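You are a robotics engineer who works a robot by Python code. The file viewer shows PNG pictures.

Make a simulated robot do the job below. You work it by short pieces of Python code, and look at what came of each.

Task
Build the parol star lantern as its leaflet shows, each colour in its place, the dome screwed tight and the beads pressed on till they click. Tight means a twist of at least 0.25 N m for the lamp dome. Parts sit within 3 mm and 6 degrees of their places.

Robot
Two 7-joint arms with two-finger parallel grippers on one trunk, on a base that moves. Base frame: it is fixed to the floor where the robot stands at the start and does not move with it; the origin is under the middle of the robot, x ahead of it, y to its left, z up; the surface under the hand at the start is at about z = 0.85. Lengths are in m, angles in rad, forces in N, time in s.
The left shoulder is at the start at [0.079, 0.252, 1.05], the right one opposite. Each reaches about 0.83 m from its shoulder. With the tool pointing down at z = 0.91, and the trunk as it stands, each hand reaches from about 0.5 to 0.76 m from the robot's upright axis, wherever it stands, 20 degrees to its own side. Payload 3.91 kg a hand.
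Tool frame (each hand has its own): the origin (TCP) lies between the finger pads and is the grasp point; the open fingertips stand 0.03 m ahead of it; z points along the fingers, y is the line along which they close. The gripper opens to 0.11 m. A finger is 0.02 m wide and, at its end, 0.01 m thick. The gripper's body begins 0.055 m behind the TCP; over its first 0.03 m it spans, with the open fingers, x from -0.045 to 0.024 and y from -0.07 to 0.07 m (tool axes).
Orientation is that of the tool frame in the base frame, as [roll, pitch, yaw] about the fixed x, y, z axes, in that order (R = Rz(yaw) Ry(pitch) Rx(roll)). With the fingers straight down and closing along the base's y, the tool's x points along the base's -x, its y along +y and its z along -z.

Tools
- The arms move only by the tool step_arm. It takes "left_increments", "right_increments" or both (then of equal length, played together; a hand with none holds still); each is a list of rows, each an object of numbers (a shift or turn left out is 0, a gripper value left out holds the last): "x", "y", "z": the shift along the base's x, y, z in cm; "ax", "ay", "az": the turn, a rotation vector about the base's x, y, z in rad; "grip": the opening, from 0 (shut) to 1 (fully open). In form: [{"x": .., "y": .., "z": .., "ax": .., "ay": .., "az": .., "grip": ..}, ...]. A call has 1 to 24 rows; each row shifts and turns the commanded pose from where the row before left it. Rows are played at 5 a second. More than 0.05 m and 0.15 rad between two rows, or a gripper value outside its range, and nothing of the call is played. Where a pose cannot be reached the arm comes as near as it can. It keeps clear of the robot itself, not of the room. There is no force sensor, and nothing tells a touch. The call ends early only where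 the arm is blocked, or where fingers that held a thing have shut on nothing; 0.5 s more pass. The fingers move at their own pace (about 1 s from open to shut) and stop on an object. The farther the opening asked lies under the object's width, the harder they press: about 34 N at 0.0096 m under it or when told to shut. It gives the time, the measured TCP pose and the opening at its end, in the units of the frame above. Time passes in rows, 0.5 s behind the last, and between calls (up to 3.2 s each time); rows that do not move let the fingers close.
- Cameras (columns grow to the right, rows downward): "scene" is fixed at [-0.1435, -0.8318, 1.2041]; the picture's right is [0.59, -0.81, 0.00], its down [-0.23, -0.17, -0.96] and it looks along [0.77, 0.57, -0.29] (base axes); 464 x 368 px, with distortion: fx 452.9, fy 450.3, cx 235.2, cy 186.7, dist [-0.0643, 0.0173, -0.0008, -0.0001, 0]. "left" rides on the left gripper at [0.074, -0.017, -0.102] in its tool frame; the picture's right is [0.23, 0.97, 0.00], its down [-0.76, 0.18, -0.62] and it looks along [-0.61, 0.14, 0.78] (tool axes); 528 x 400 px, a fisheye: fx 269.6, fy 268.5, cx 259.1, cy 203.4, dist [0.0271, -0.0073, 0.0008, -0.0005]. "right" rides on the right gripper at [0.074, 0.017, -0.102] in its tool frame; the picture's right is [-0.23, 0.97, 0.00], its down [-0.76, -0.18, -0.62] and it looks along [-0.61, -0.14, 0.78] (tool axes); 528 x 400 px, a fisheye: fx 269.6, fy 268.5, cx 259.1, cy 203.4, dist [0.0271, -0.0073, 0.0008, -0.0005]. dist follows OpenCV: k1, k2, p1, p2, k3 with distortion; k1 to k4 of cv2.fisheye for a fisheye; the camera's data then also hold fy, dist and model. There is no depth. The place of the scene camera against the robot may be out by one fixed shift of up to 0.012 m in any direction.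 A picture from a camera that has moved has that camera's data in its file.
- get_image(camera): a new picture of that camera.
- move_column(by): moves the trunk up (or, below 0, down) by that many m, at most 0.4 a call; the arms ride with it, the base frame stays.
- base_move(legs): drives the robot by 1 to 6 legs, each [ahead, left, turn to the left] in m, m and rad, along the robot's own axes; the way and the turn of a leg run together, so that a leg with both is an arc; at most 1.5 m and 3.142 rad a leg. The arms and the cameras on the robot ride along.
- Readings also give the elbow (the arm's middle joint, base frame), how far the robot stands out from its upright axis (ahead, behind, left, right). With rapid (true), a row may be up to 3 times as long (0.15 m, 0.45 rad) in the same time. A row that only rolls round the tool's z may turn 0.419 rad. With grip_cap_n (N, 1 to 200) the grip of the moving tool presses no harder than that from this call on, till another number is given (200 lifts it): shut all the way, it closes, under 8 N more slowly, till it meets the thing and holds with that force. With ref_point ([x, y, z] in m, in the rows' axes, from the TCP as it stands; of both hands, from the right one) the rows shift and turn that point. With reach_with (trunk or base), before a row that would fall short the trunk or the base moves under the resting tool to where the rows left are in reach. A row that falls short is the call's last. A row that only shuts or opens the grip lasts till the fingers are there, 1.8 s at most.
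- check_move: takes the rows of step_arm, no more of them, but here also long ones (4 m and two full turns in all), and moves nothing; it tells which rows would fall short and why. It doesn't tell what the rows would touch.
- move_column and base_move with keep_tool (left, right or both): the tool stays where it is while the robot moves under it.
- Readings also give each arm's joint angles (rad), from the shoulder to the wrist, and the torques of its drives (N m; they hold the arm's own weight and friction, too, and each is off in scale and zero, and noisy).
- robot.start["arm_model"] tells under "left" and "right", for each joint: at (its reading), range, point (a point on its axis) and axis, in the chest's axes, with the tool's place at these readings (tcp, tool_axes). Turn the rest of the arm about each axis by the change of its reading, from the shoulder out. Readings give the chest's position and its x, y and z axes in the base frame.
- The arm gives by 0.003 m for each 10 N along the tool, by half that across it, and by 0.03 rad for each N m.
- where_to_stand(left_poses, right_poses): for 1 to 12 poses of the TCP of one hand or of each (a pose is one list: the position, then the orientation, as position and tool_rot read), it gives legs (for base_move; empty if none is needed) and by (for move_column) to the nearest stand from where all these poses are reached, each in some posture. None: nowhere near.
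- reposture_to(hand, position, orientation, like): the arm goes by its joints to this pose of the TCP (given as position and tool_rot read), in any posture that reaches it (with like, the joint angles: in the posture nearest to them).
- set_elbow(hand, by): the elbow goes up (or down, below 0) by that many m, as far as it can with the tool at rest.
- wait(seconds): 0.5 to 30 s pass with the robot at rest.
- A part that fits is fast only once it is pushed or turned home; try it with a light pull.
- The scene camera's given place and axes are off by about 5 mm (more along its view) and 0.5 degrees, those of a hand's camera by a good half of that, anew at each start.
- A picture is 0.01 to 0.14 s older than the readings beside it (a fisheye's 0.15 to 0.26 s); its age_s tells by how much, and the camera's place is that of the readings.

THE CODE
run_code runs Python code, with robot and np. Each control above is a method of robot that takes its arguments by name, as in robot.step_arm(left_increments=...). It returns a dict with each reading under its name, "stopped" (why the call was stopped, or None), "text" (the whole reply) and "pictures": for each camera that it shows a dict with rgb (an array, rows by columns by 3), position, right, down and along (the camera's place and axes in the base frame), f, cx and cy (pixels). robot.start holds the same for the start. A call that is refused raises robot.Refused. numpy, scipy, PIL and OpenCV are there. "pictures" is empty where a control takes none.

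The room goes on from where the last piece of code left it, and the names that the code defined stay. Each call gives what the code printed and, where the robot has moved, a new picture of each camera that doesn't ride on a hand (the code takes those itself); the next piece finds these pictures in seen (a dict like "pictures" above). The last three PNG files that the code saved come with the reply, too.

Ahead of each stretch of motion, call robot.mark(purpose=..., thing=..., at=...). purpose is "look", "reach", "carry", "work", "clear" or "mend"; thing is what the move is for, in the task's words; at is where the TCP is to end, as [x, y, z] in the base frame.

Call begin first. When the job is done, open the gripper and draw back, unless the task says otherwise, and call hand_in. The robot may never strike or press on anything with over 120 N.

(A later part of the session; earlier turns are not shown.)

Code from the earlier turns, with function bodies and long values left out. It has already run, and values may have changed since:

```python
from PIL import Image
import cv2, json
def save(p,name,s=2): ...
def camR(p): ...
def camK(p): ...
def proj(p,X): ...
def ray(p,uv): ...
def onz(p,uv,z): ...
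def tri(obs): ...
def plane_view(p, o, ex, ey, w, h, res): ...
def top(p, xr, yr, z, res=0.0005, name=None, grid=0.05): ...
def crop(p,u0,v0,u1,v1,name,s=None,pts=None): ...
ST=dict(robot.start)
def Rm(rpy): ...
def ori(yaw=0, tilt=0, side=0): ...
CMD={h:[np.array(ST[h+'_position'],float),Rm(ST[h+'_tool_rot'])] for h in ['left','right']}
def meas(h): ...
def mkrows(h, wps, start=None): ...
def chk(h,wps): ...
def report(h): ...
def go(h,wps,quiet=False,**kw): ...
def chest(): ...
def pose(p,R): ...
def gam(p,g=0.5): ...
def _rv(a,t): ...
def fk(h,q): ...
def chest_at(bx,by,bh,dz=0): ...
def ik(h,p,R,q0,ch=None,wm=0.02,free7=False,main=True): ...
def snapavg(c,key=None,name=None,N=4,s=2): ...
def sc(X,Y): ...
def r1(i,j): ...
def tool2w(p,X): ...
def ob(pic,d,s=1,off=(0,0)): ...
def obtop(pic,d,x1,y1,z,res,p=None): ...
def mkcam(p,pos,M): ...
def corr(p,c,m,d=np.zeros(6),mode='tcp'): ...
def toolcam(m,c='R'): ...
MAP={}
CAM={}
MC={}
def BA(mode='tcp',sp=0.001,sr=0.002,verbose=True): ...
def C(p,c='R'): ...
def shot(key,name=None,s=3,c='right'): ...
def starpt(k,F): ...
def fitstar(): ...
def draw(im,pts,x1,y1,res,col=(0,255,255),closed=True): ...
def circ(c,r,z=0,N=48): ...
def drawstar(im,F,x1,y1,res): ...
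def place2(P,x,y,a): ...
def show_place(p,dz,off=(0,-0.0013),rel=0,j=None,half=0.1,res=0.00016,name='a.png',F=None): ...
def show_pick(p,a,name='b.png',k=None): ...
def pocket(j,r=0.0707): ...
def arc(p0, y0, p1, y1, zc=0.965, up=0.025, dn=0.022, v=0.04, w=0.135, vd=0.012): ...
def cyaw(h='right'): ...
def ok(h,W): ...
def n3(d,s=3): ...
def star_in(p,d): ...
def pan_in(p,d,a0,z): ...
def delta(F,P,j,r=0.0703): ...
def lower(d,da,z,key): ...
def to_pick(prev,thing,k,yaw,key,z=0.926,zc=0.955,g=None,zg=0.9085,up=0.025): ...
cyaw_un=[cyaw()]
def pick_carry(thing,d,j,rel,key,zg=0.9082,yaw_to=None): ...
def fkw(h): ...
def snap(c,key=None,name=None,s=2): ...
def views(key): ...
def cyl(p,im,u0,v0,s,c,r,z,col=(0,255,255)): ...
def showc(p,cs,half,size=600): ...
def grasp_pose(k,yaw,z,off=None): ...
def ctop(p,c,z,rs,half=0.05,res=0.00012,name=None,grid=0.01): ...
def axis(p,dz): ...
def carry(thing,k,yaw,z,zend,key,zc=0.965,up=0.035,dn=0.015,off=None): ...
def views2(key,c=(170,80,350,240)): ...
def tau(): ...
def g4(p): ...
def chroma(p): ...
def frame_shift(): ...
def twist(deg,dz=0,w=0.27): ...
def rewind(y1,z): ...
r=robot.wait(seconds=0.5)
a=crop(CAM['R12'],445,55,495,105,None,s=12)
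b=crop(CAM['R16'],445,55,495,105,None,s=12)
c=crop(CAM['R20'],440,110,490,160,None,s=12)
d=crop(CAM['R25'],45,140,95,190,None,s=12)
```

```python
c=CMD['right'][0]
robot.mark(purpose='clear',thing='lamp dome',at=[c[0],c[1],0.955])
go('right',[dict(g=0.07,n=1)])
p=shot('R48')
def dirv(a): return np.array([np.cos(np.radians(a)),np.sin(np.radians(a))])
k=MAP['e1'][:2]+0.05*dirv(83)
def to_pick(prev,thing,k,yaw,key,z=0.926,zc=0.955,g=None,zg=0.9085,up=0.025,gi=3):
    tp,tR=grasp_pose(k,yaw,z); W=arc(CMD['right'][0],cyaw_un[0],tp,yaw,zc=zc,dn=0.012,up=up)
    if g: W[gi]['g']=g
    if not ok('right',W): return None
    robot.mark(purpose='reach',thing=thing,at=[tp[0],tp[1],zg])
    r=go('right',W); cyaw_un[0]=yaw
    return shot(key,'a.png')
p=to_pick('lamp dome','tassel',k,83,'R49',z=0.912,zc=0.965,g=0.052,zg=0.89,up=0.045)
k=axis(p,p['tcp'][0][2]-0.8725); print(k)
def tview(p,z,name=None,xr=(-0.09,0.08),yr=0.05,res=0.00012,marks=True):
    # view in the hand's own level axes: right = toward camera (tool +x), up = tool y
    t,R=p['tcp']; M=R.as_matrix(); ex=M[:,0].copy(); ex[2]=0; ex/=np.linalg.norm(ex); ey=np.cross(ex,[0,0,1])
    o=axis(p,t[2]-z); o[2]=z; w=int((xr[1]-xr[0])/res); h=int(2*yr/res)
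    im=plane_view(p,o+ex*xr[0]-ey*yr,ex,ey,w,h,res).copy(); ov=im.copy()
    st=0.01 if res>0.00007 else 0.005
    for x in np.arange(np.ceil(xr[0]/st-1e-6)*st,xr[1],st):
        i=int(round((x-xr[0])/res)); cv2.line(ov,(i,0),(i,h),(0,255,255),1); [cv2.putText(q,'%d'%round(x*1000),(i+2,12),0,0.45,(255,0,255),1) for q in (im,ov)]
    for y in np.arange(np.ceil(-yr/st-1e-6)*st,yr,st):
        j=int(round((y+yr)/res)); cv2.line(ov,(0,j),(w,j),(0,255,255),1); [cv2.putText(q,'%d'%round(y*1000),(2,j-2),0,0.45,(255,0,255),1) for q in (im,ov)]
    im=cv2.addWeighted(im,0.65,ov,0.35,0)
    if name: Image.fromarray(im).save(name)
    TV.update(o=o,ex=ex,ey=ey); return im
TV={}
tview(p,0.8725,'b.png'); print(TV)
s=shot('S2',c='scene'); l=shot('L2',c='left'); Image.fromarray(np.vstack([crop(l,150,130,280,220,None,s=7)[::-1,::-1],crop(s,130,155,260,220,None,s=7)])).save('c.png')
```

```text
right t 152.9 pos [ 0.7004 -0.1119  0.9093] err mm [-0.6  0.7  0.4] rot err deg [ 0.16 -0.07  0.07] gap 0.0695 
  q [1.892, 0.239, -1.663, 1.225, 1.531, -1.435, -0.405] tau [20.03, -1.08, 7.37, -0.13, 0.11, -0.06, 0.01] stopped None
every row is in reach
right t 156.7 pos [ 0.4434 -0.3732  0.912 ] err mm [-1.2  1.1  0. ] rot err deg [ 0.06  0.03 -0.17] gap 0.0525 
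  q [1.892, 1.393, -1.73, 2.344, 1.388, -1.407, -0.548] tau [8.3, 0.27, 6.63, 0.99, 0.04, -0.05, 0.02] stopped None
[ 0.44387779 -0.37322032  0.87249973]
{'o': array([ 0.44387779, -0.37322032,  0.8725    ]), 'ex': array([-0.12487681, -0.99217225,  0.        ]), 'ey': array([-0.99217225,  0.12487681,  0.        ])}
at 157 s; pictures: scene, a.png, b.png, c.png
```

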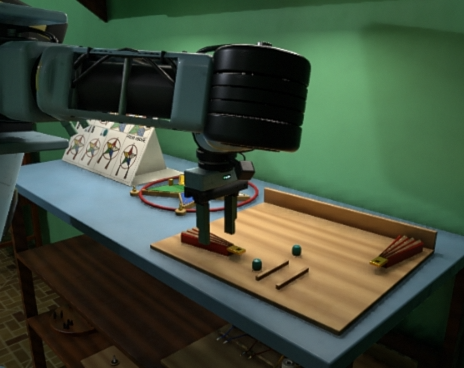

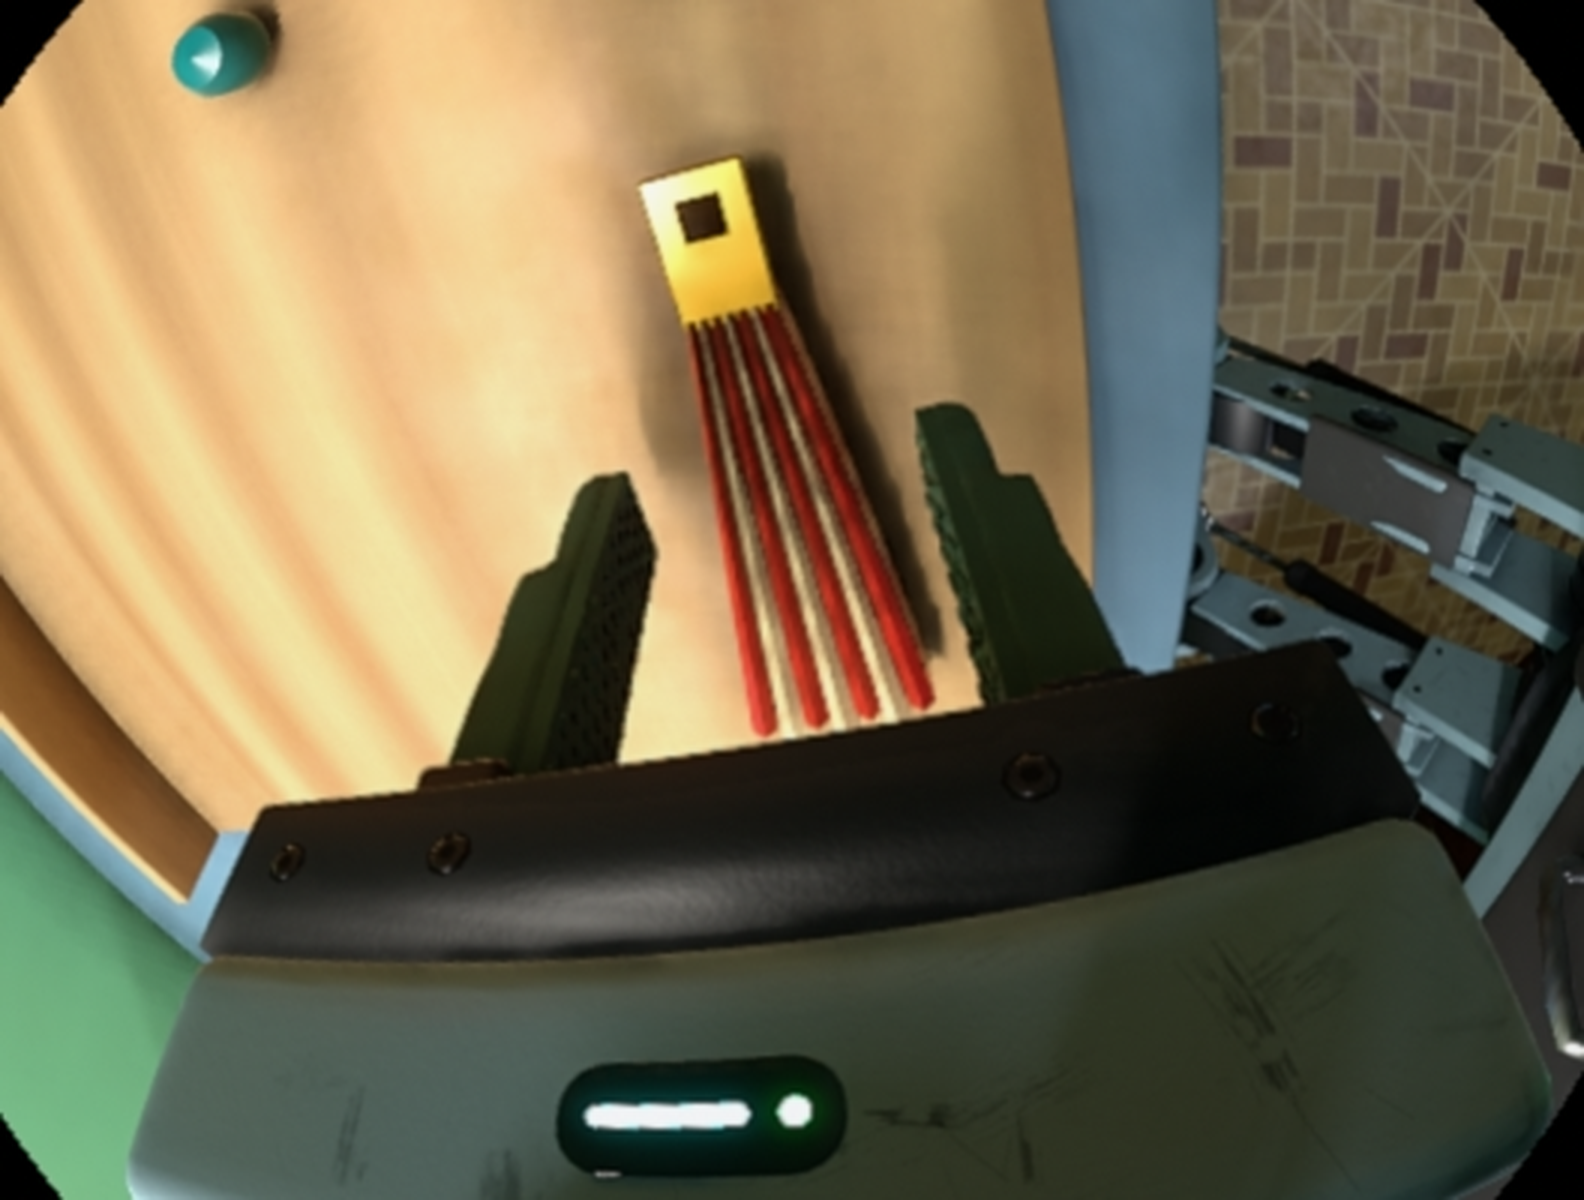

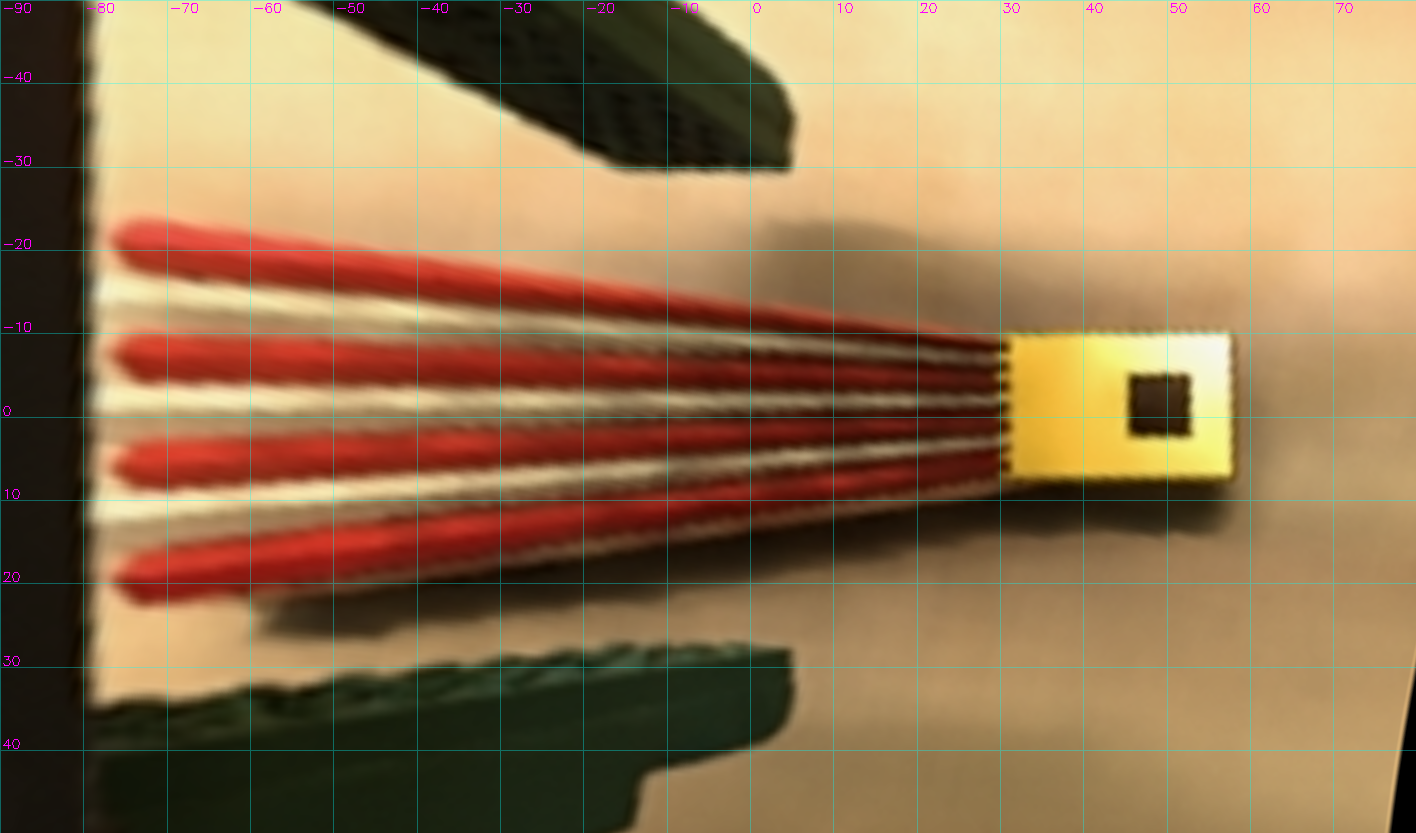

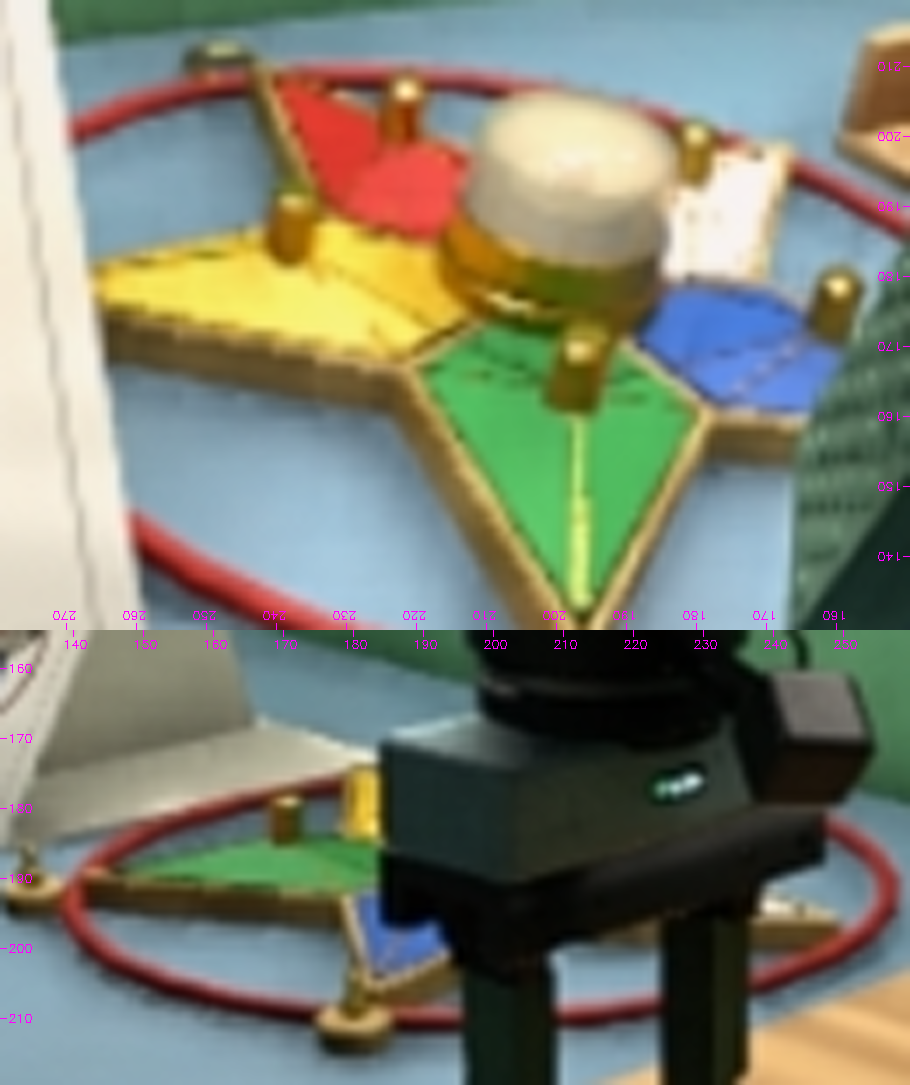

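```python
c=CMD['right'][0]
go('right',[dict(p=[c[0]+0.0011,c[1]-0.0001,0.890],v=0.008,g=0.044),dict(g=0,n=1)],grip_cap_n=22)
p=shot('R50'); im1=tview(p,p['tcp'][0][2]-0.0175,yr=0.03)
if 0.02<ST['right_finger_gap']<0.033:
    k=MAP['p1'][:2]+0.0495*dirv(170)+[0.0012,-0.0003]
    p=carry('tassel',k,170,0.903,0.883,'R51',zc=0.945,up=0.03,dn=0.018)
    if p:
        im2=tview(p,p['tcp'][0][2]-0.0175,yr=0.03); Image.fromarray(np.vstack([im1,im2])).save('b.png')
        l=shot('L2',c='left'); Image.fromarray(np.hstack([tview(p,0.860,xr=(0.025,0.075),yr=0.025,res=0.00006)[:800],crop(l,160,60,240,140,None,s=10)[::-1,::-1]])).save('c.png')
```

```text
right t 159.1 pos [ 0.4447 -0.3739  0.8913] err mm [-1.   0.5  1.3] rot err deg [ 0.06  0.03 -0.17] gap 0.0273 
  q [1.843, 1.375, -1.752, 2.32, 1.335, -1.361, -0.545] tau [8.21, 1.38, 6.55, 1.27, 0.05, -0.01, -0.08] stopped None
every row is in reach
right t 163.1 pos [0.5377 0.0108 0.9037] err mm [-1.5 -1.   0.7] rot err deg [ 0.11 -0.25 -0.2 ] gap 0.0273 
  q [1.895, 0.101, -1.716, 1.702, 1.464, -1.428, -1.419] tau [16.44, -1.07, 8.05, 0.72, -0.05, 0.05, 0.0] stopped None
at 163 s; pictures: scene, a.png, b.png, c.png
```

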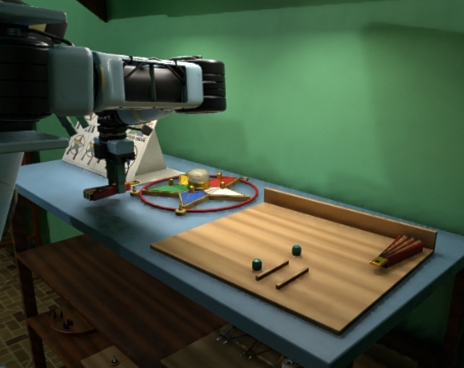

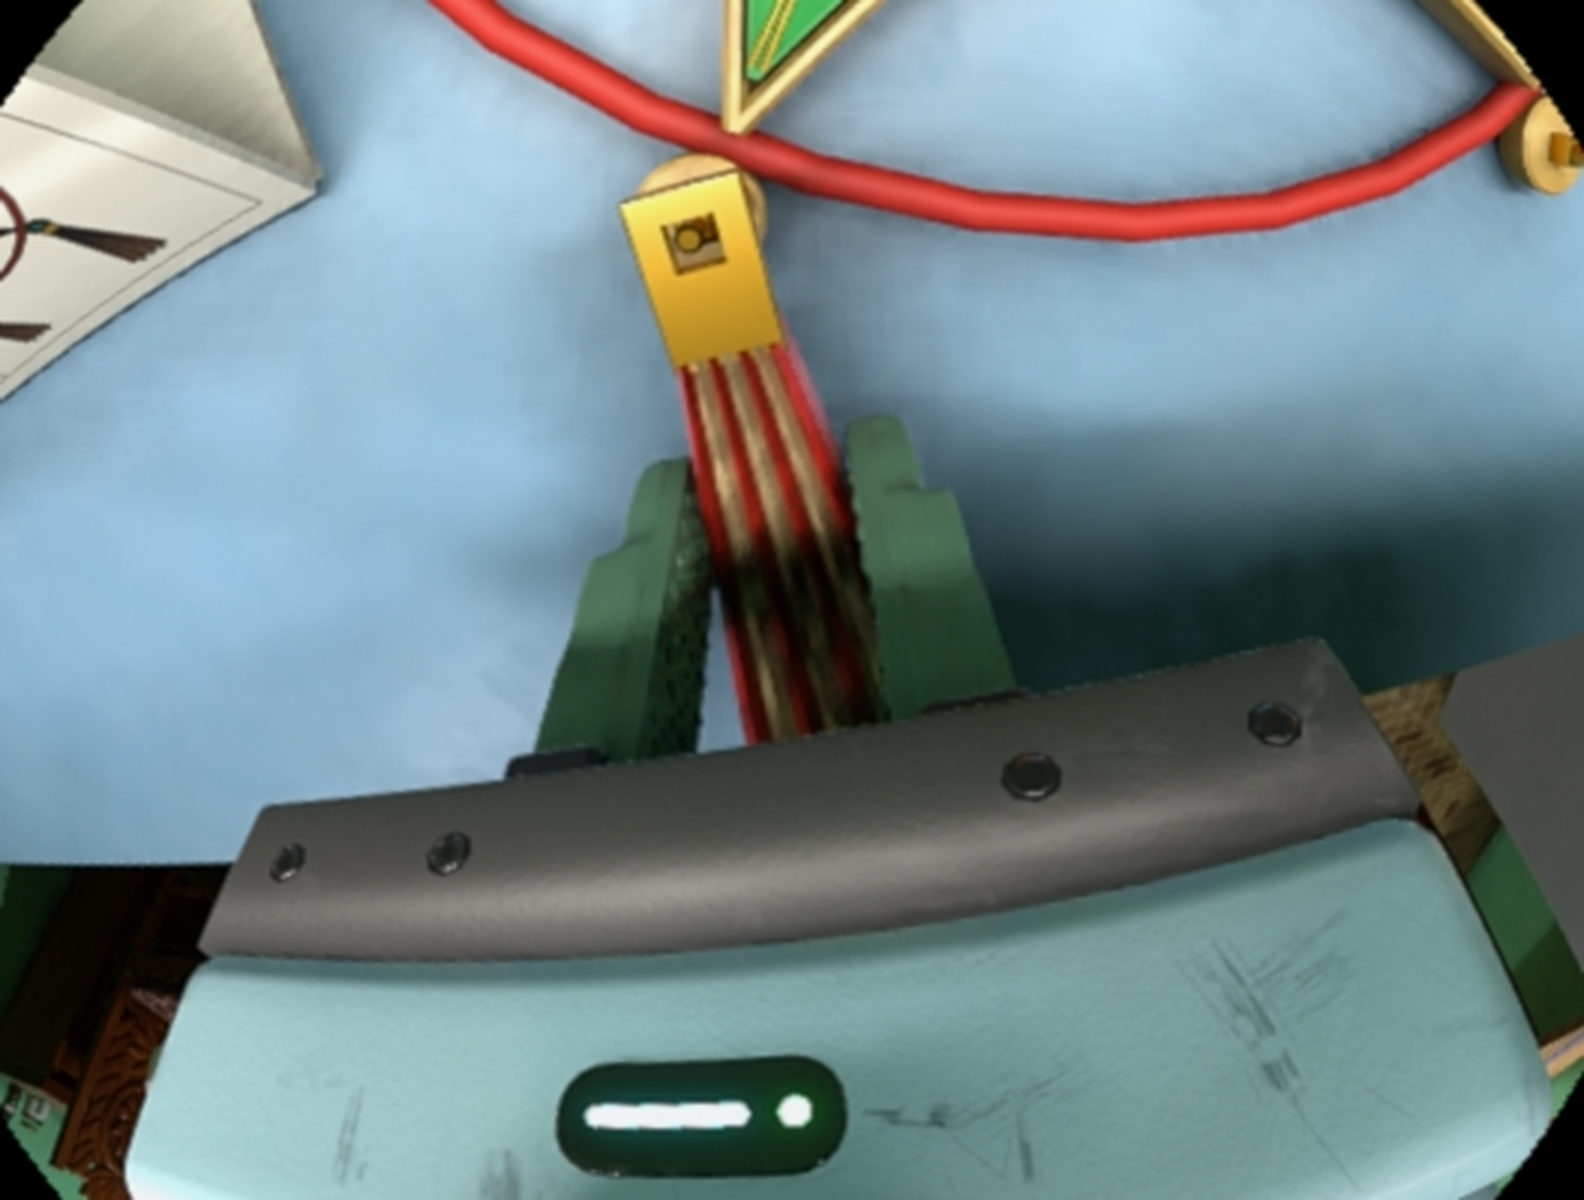

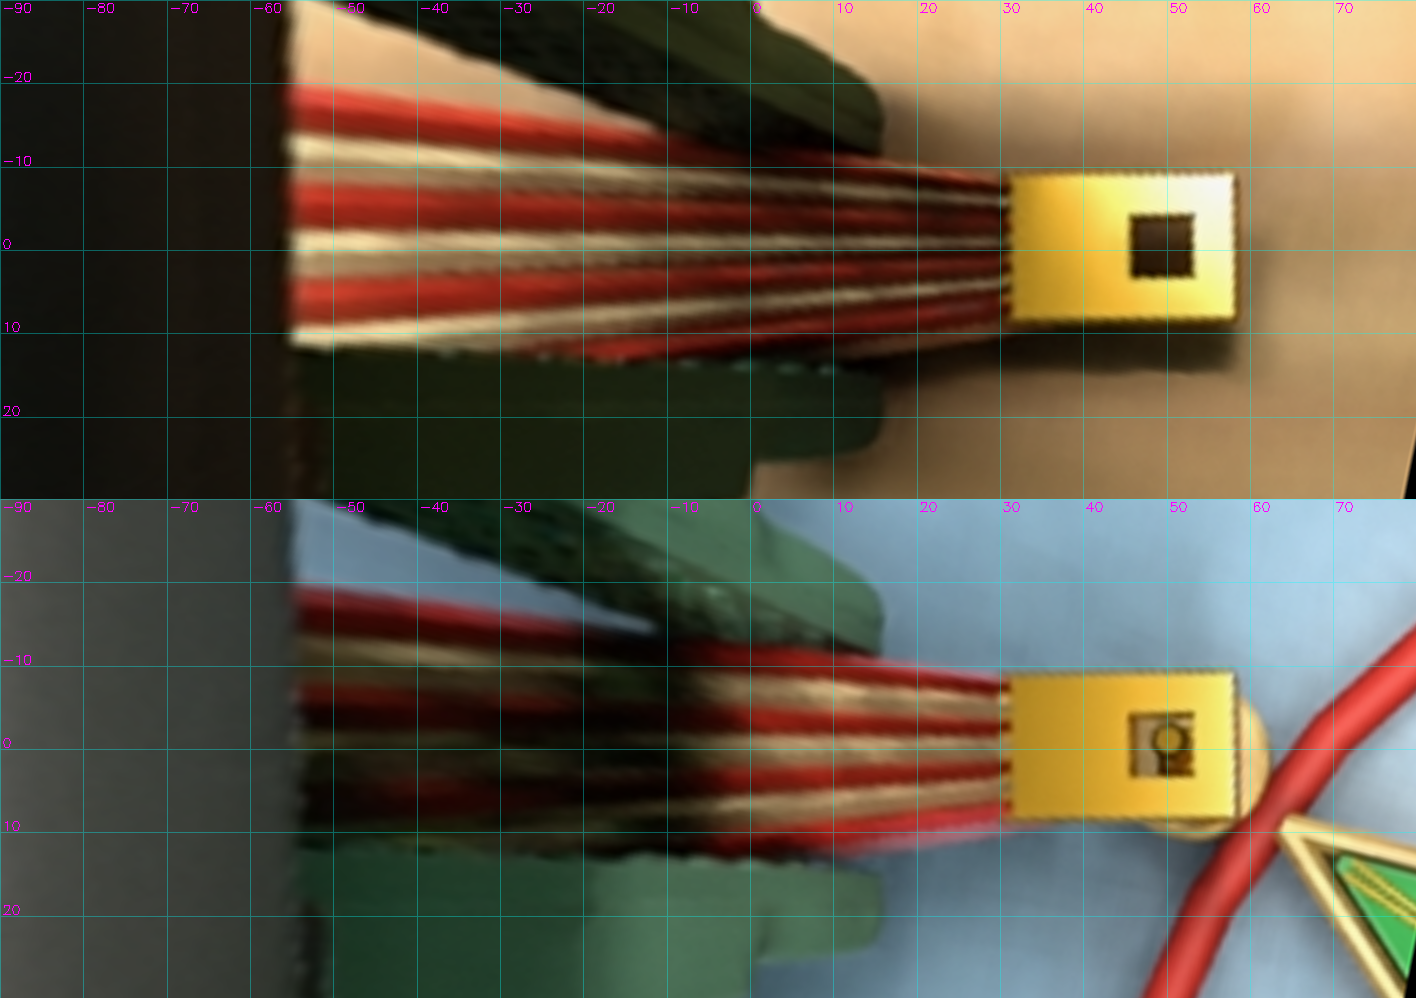

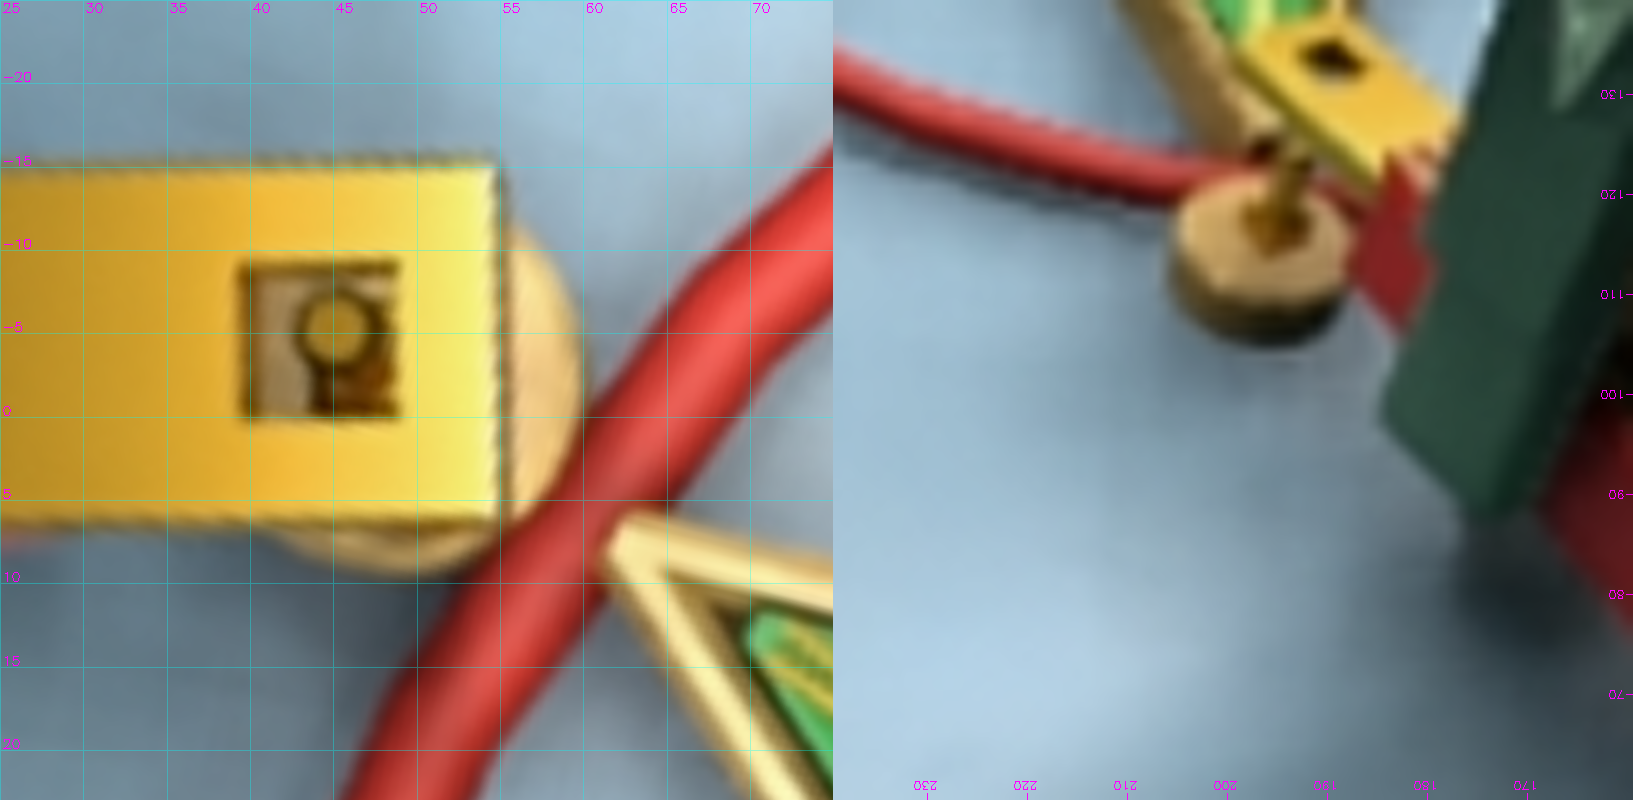

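```python
def nudge(dx,dy,z,key,v=0.004,pre=0.002,show=True):
    c=CMD['right'][0]; d=(TV['ex']*dx+TV['ey']*dy)/1000; n_=c+d
    go('right',[dict(p=n_-[0,0,pre],n=1),dict(p=[n_[0],n_[1],z],v=v)])
    p=shot(key)
    if show: eye_view(p)
    return p
LC=(160,60,240,140)
def eye_view(p,dz=0.0175):
    l=shot('L2',c='left'); Image.fromarray(np.hstack([tview(p,p['tcp'][0][2]-dz,xr=(0.03,0.07),yr=0.02,res=0.00005)[:790],crop(l,*LC,None,s=10)[::-1,::-1][:790]])).save('c.png')
p=nudge(-1.2,-2.1,0.8875,'R52')
```

```text
right t 164.5 pos [0.537  0.0134 0.8885] err mm [-1.4 -0.6  1. ] rot err deg [ 0.11 -0.25 -0.2 ] gap 0.0276 
  q [1.871, 0.093, -1.733, 1.686, 1.44, -1.41, -1.417] tau [15.8, -1.46, 7.77, 0.46, -0.08, 0.1, -0.01] stopped None
at 165 s; pictures: scene, c.png
```

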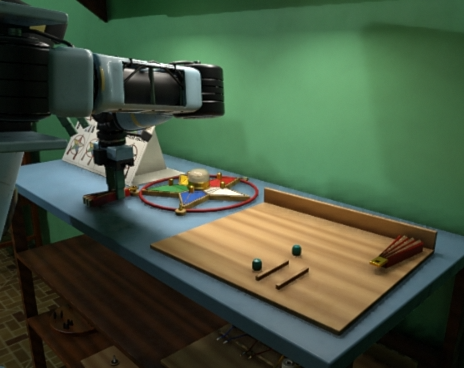

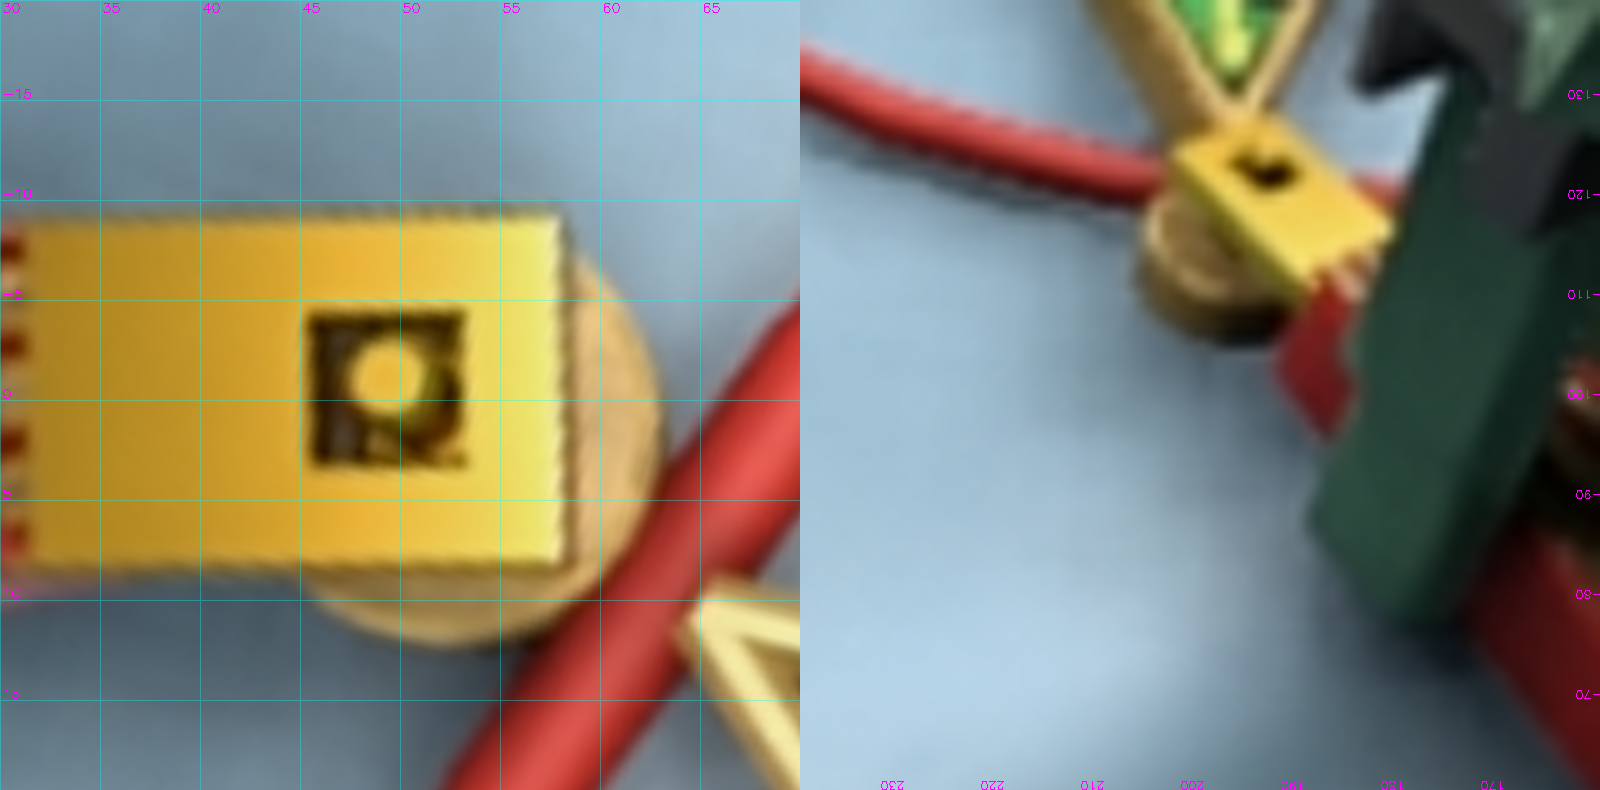

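```python
p=nudge(0.55,0.1,0.8815,'R53',v=0.0025,pre=0.001)
```

```text
right t 165.4 pos [0.5377 0.0138 0.8818] err mm [-1.2 -0.   0.3] rot err deg [ 0.11 -0.25 -0.31] gap 0.0276 
  q [1.861, 0.091, -1.74, 1.679, 1.429, -1.401, -1.422] tau [15.65, -1.46, 8.11, 0.52, 0.08, -0.08, -0.06] stopped None
at 165 s; pictures: scene, c.png
```

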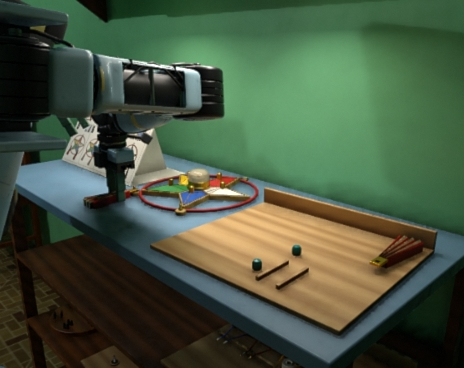

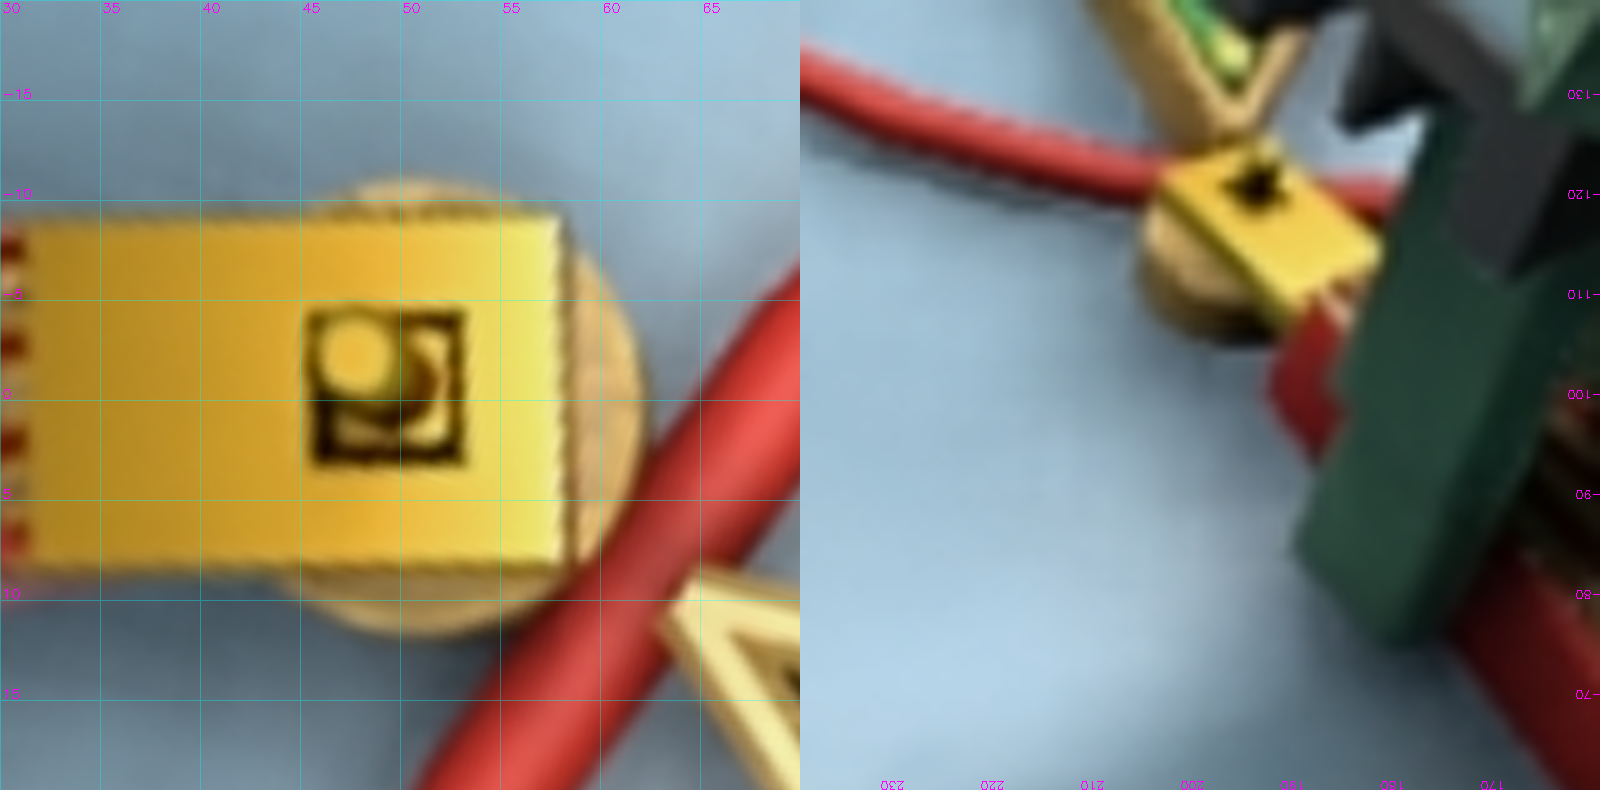

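```python
c=CMD['right'][0]
go('right',[dict(p=[c[0],c[1],0.8793],n=1)])
p=shot('R54'); eye_view(p); Image.open('c.png').save('b.png')
robot.mark(purpose='clear',thing='tassel',at=[c[0],c[1],0.915])
go('right',[dict(g=0.044,n=1)])
p=shot('R55','a.png'); eye_view(p)
```

```text
right t 165.8 pos [0.5377 0.0139 0.8817] err mm [-1.2  0.1  2.4] rot err deg [ 0.13 -0.14 -0.2 ] gap 0.0276 
  q [1.859, 0.091, -1.74, 1.676, 1.429, -1.403, -1.424] tau [14.36, -1.43, 6.69, 0.24, -0.04, 0.09, -0.06] stopped None
right t 166.4 pos [0.5373 0.0145 0.88  ] err mm [-1.6  0.7  0.7] rot err deg [ 0.01 -0.12 -0.2 ] gap 0.0444 
  q [1.857, 0.089, -1.742, 1.674, 1.428, -1.401, -1.424] tau [15.52, -0.63, 7.62, 1.08, 0.03, 0.09, -0.02] stopped None
at 166 s; pictures: scene, b.png, a.png, c.png
```

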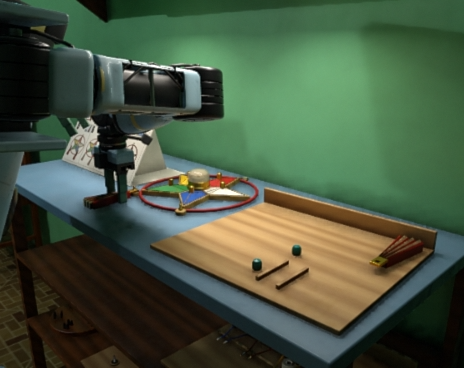

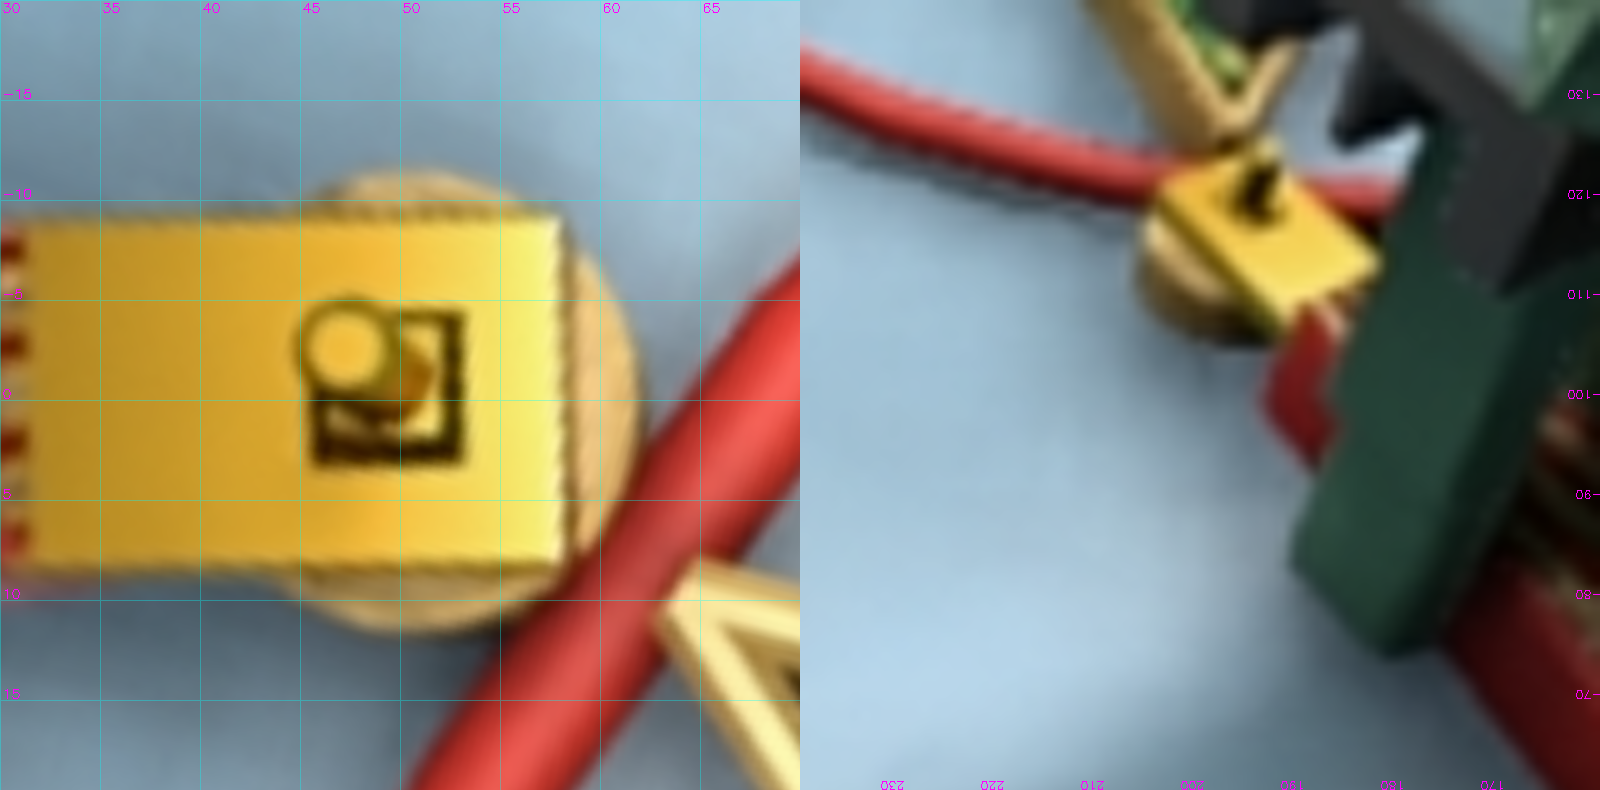

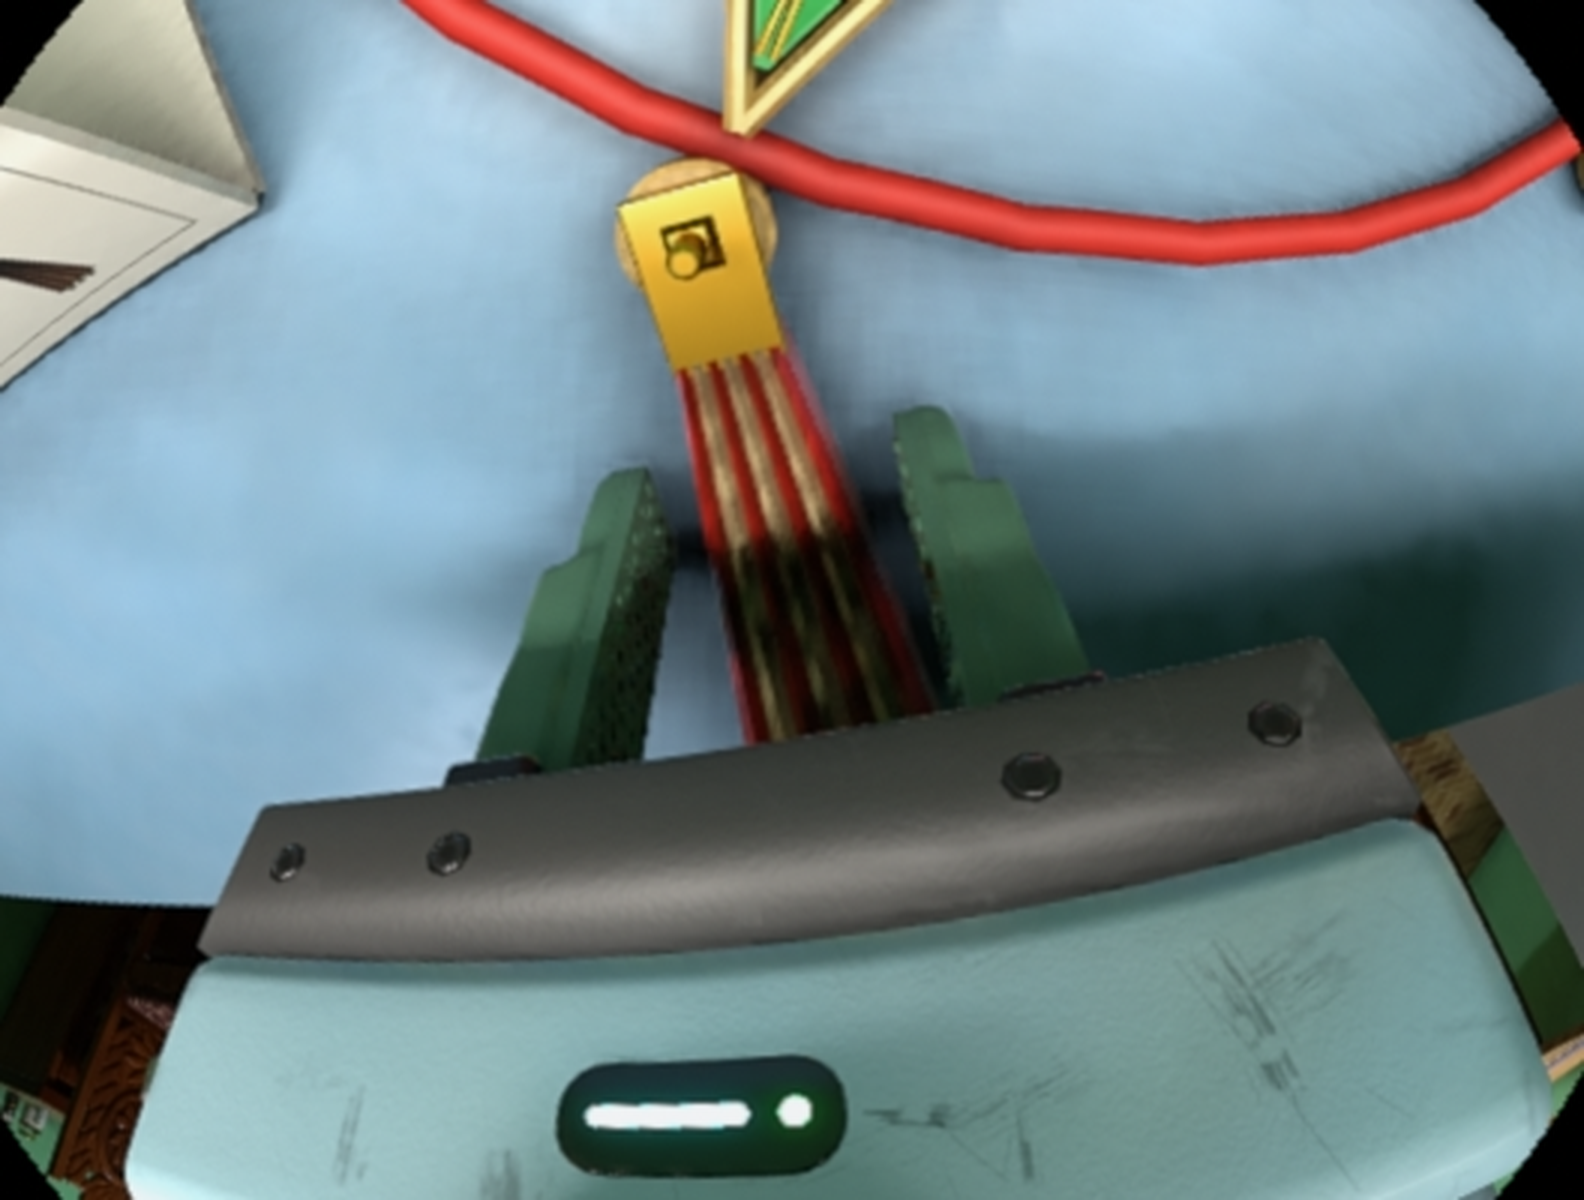

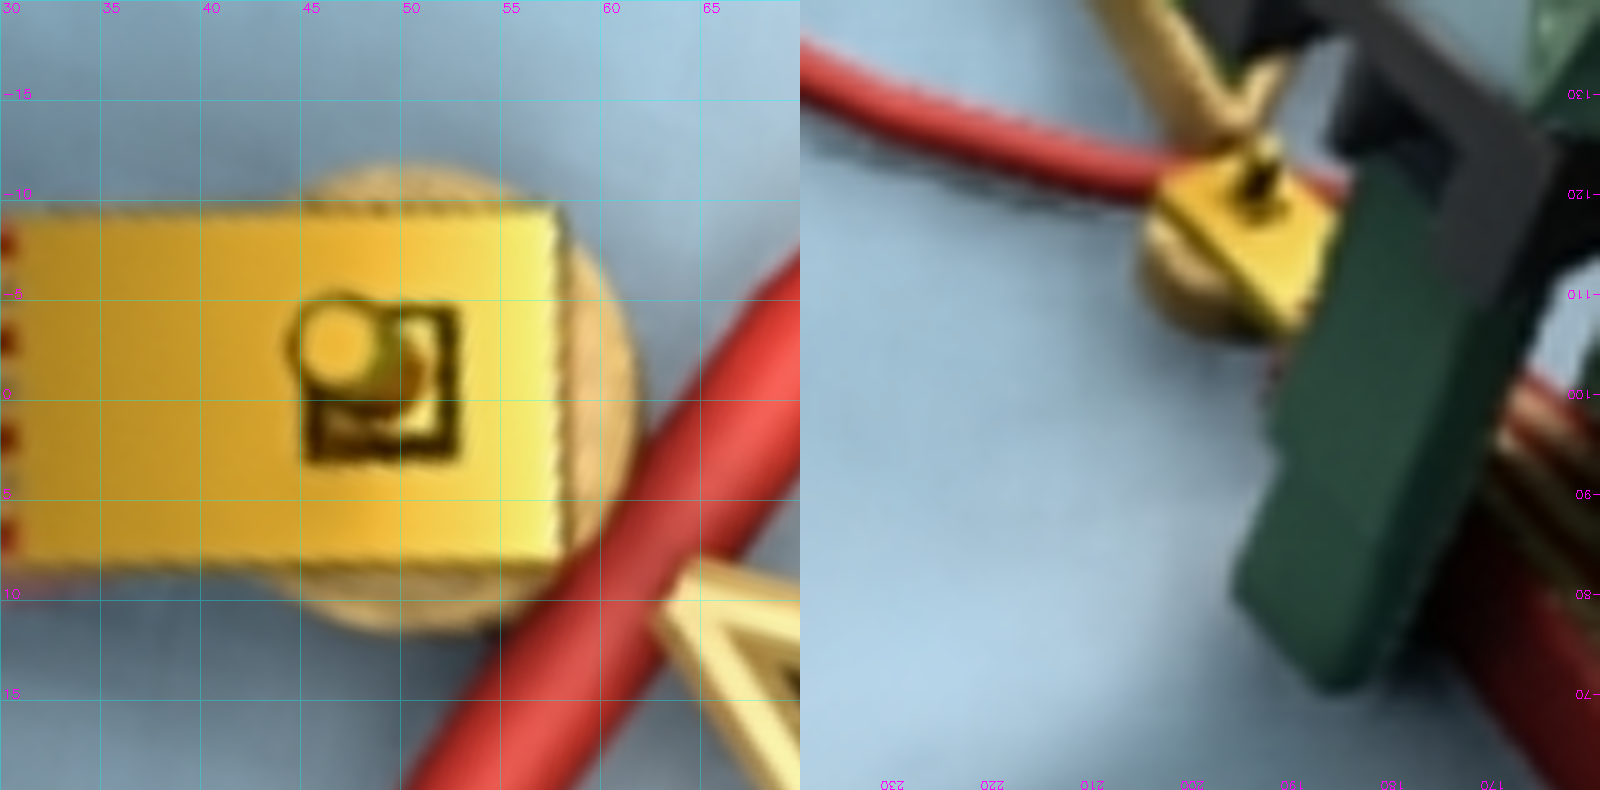

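```python
P1CMD=CMD['right'][0].copy()
k=MAP['e2'][:2]+0.05*dirv(-8.5)+[0.001,-0.0008]
p=to_pick('tassel','tassel',k,-8.5,'R56',z=0.912,zc=0.945,g=0.052,zg=0.89,up=0.035)
tview(p,0.8725,'b.png'); print(TV)
```

```text
every row is in reach
right t 173.1 pos [ 0.5824 -0.64    0.9125] err mm [-2.   1.1  0.5] rot err deg [ 0.09 -0.01 -0.19] gap 0.0527 
  q [1.892, 1.225, -1.667, 1.18, 1.613, -1.396, 0.035] tau [13.18, 1.54, 7.16, -0.16, -0.05, 0.05, -0.03] stopped None
{'o': array([ 0.58233411, -0.64043129,  0.8725    ]), 'ex': array([-0.98853182,  0.15101271,  0.        ]), 'ey': array([ 0.15101271,  0.98853182, -0.        ])}
at 173 s; pictures: scene, a.png, b.png
```

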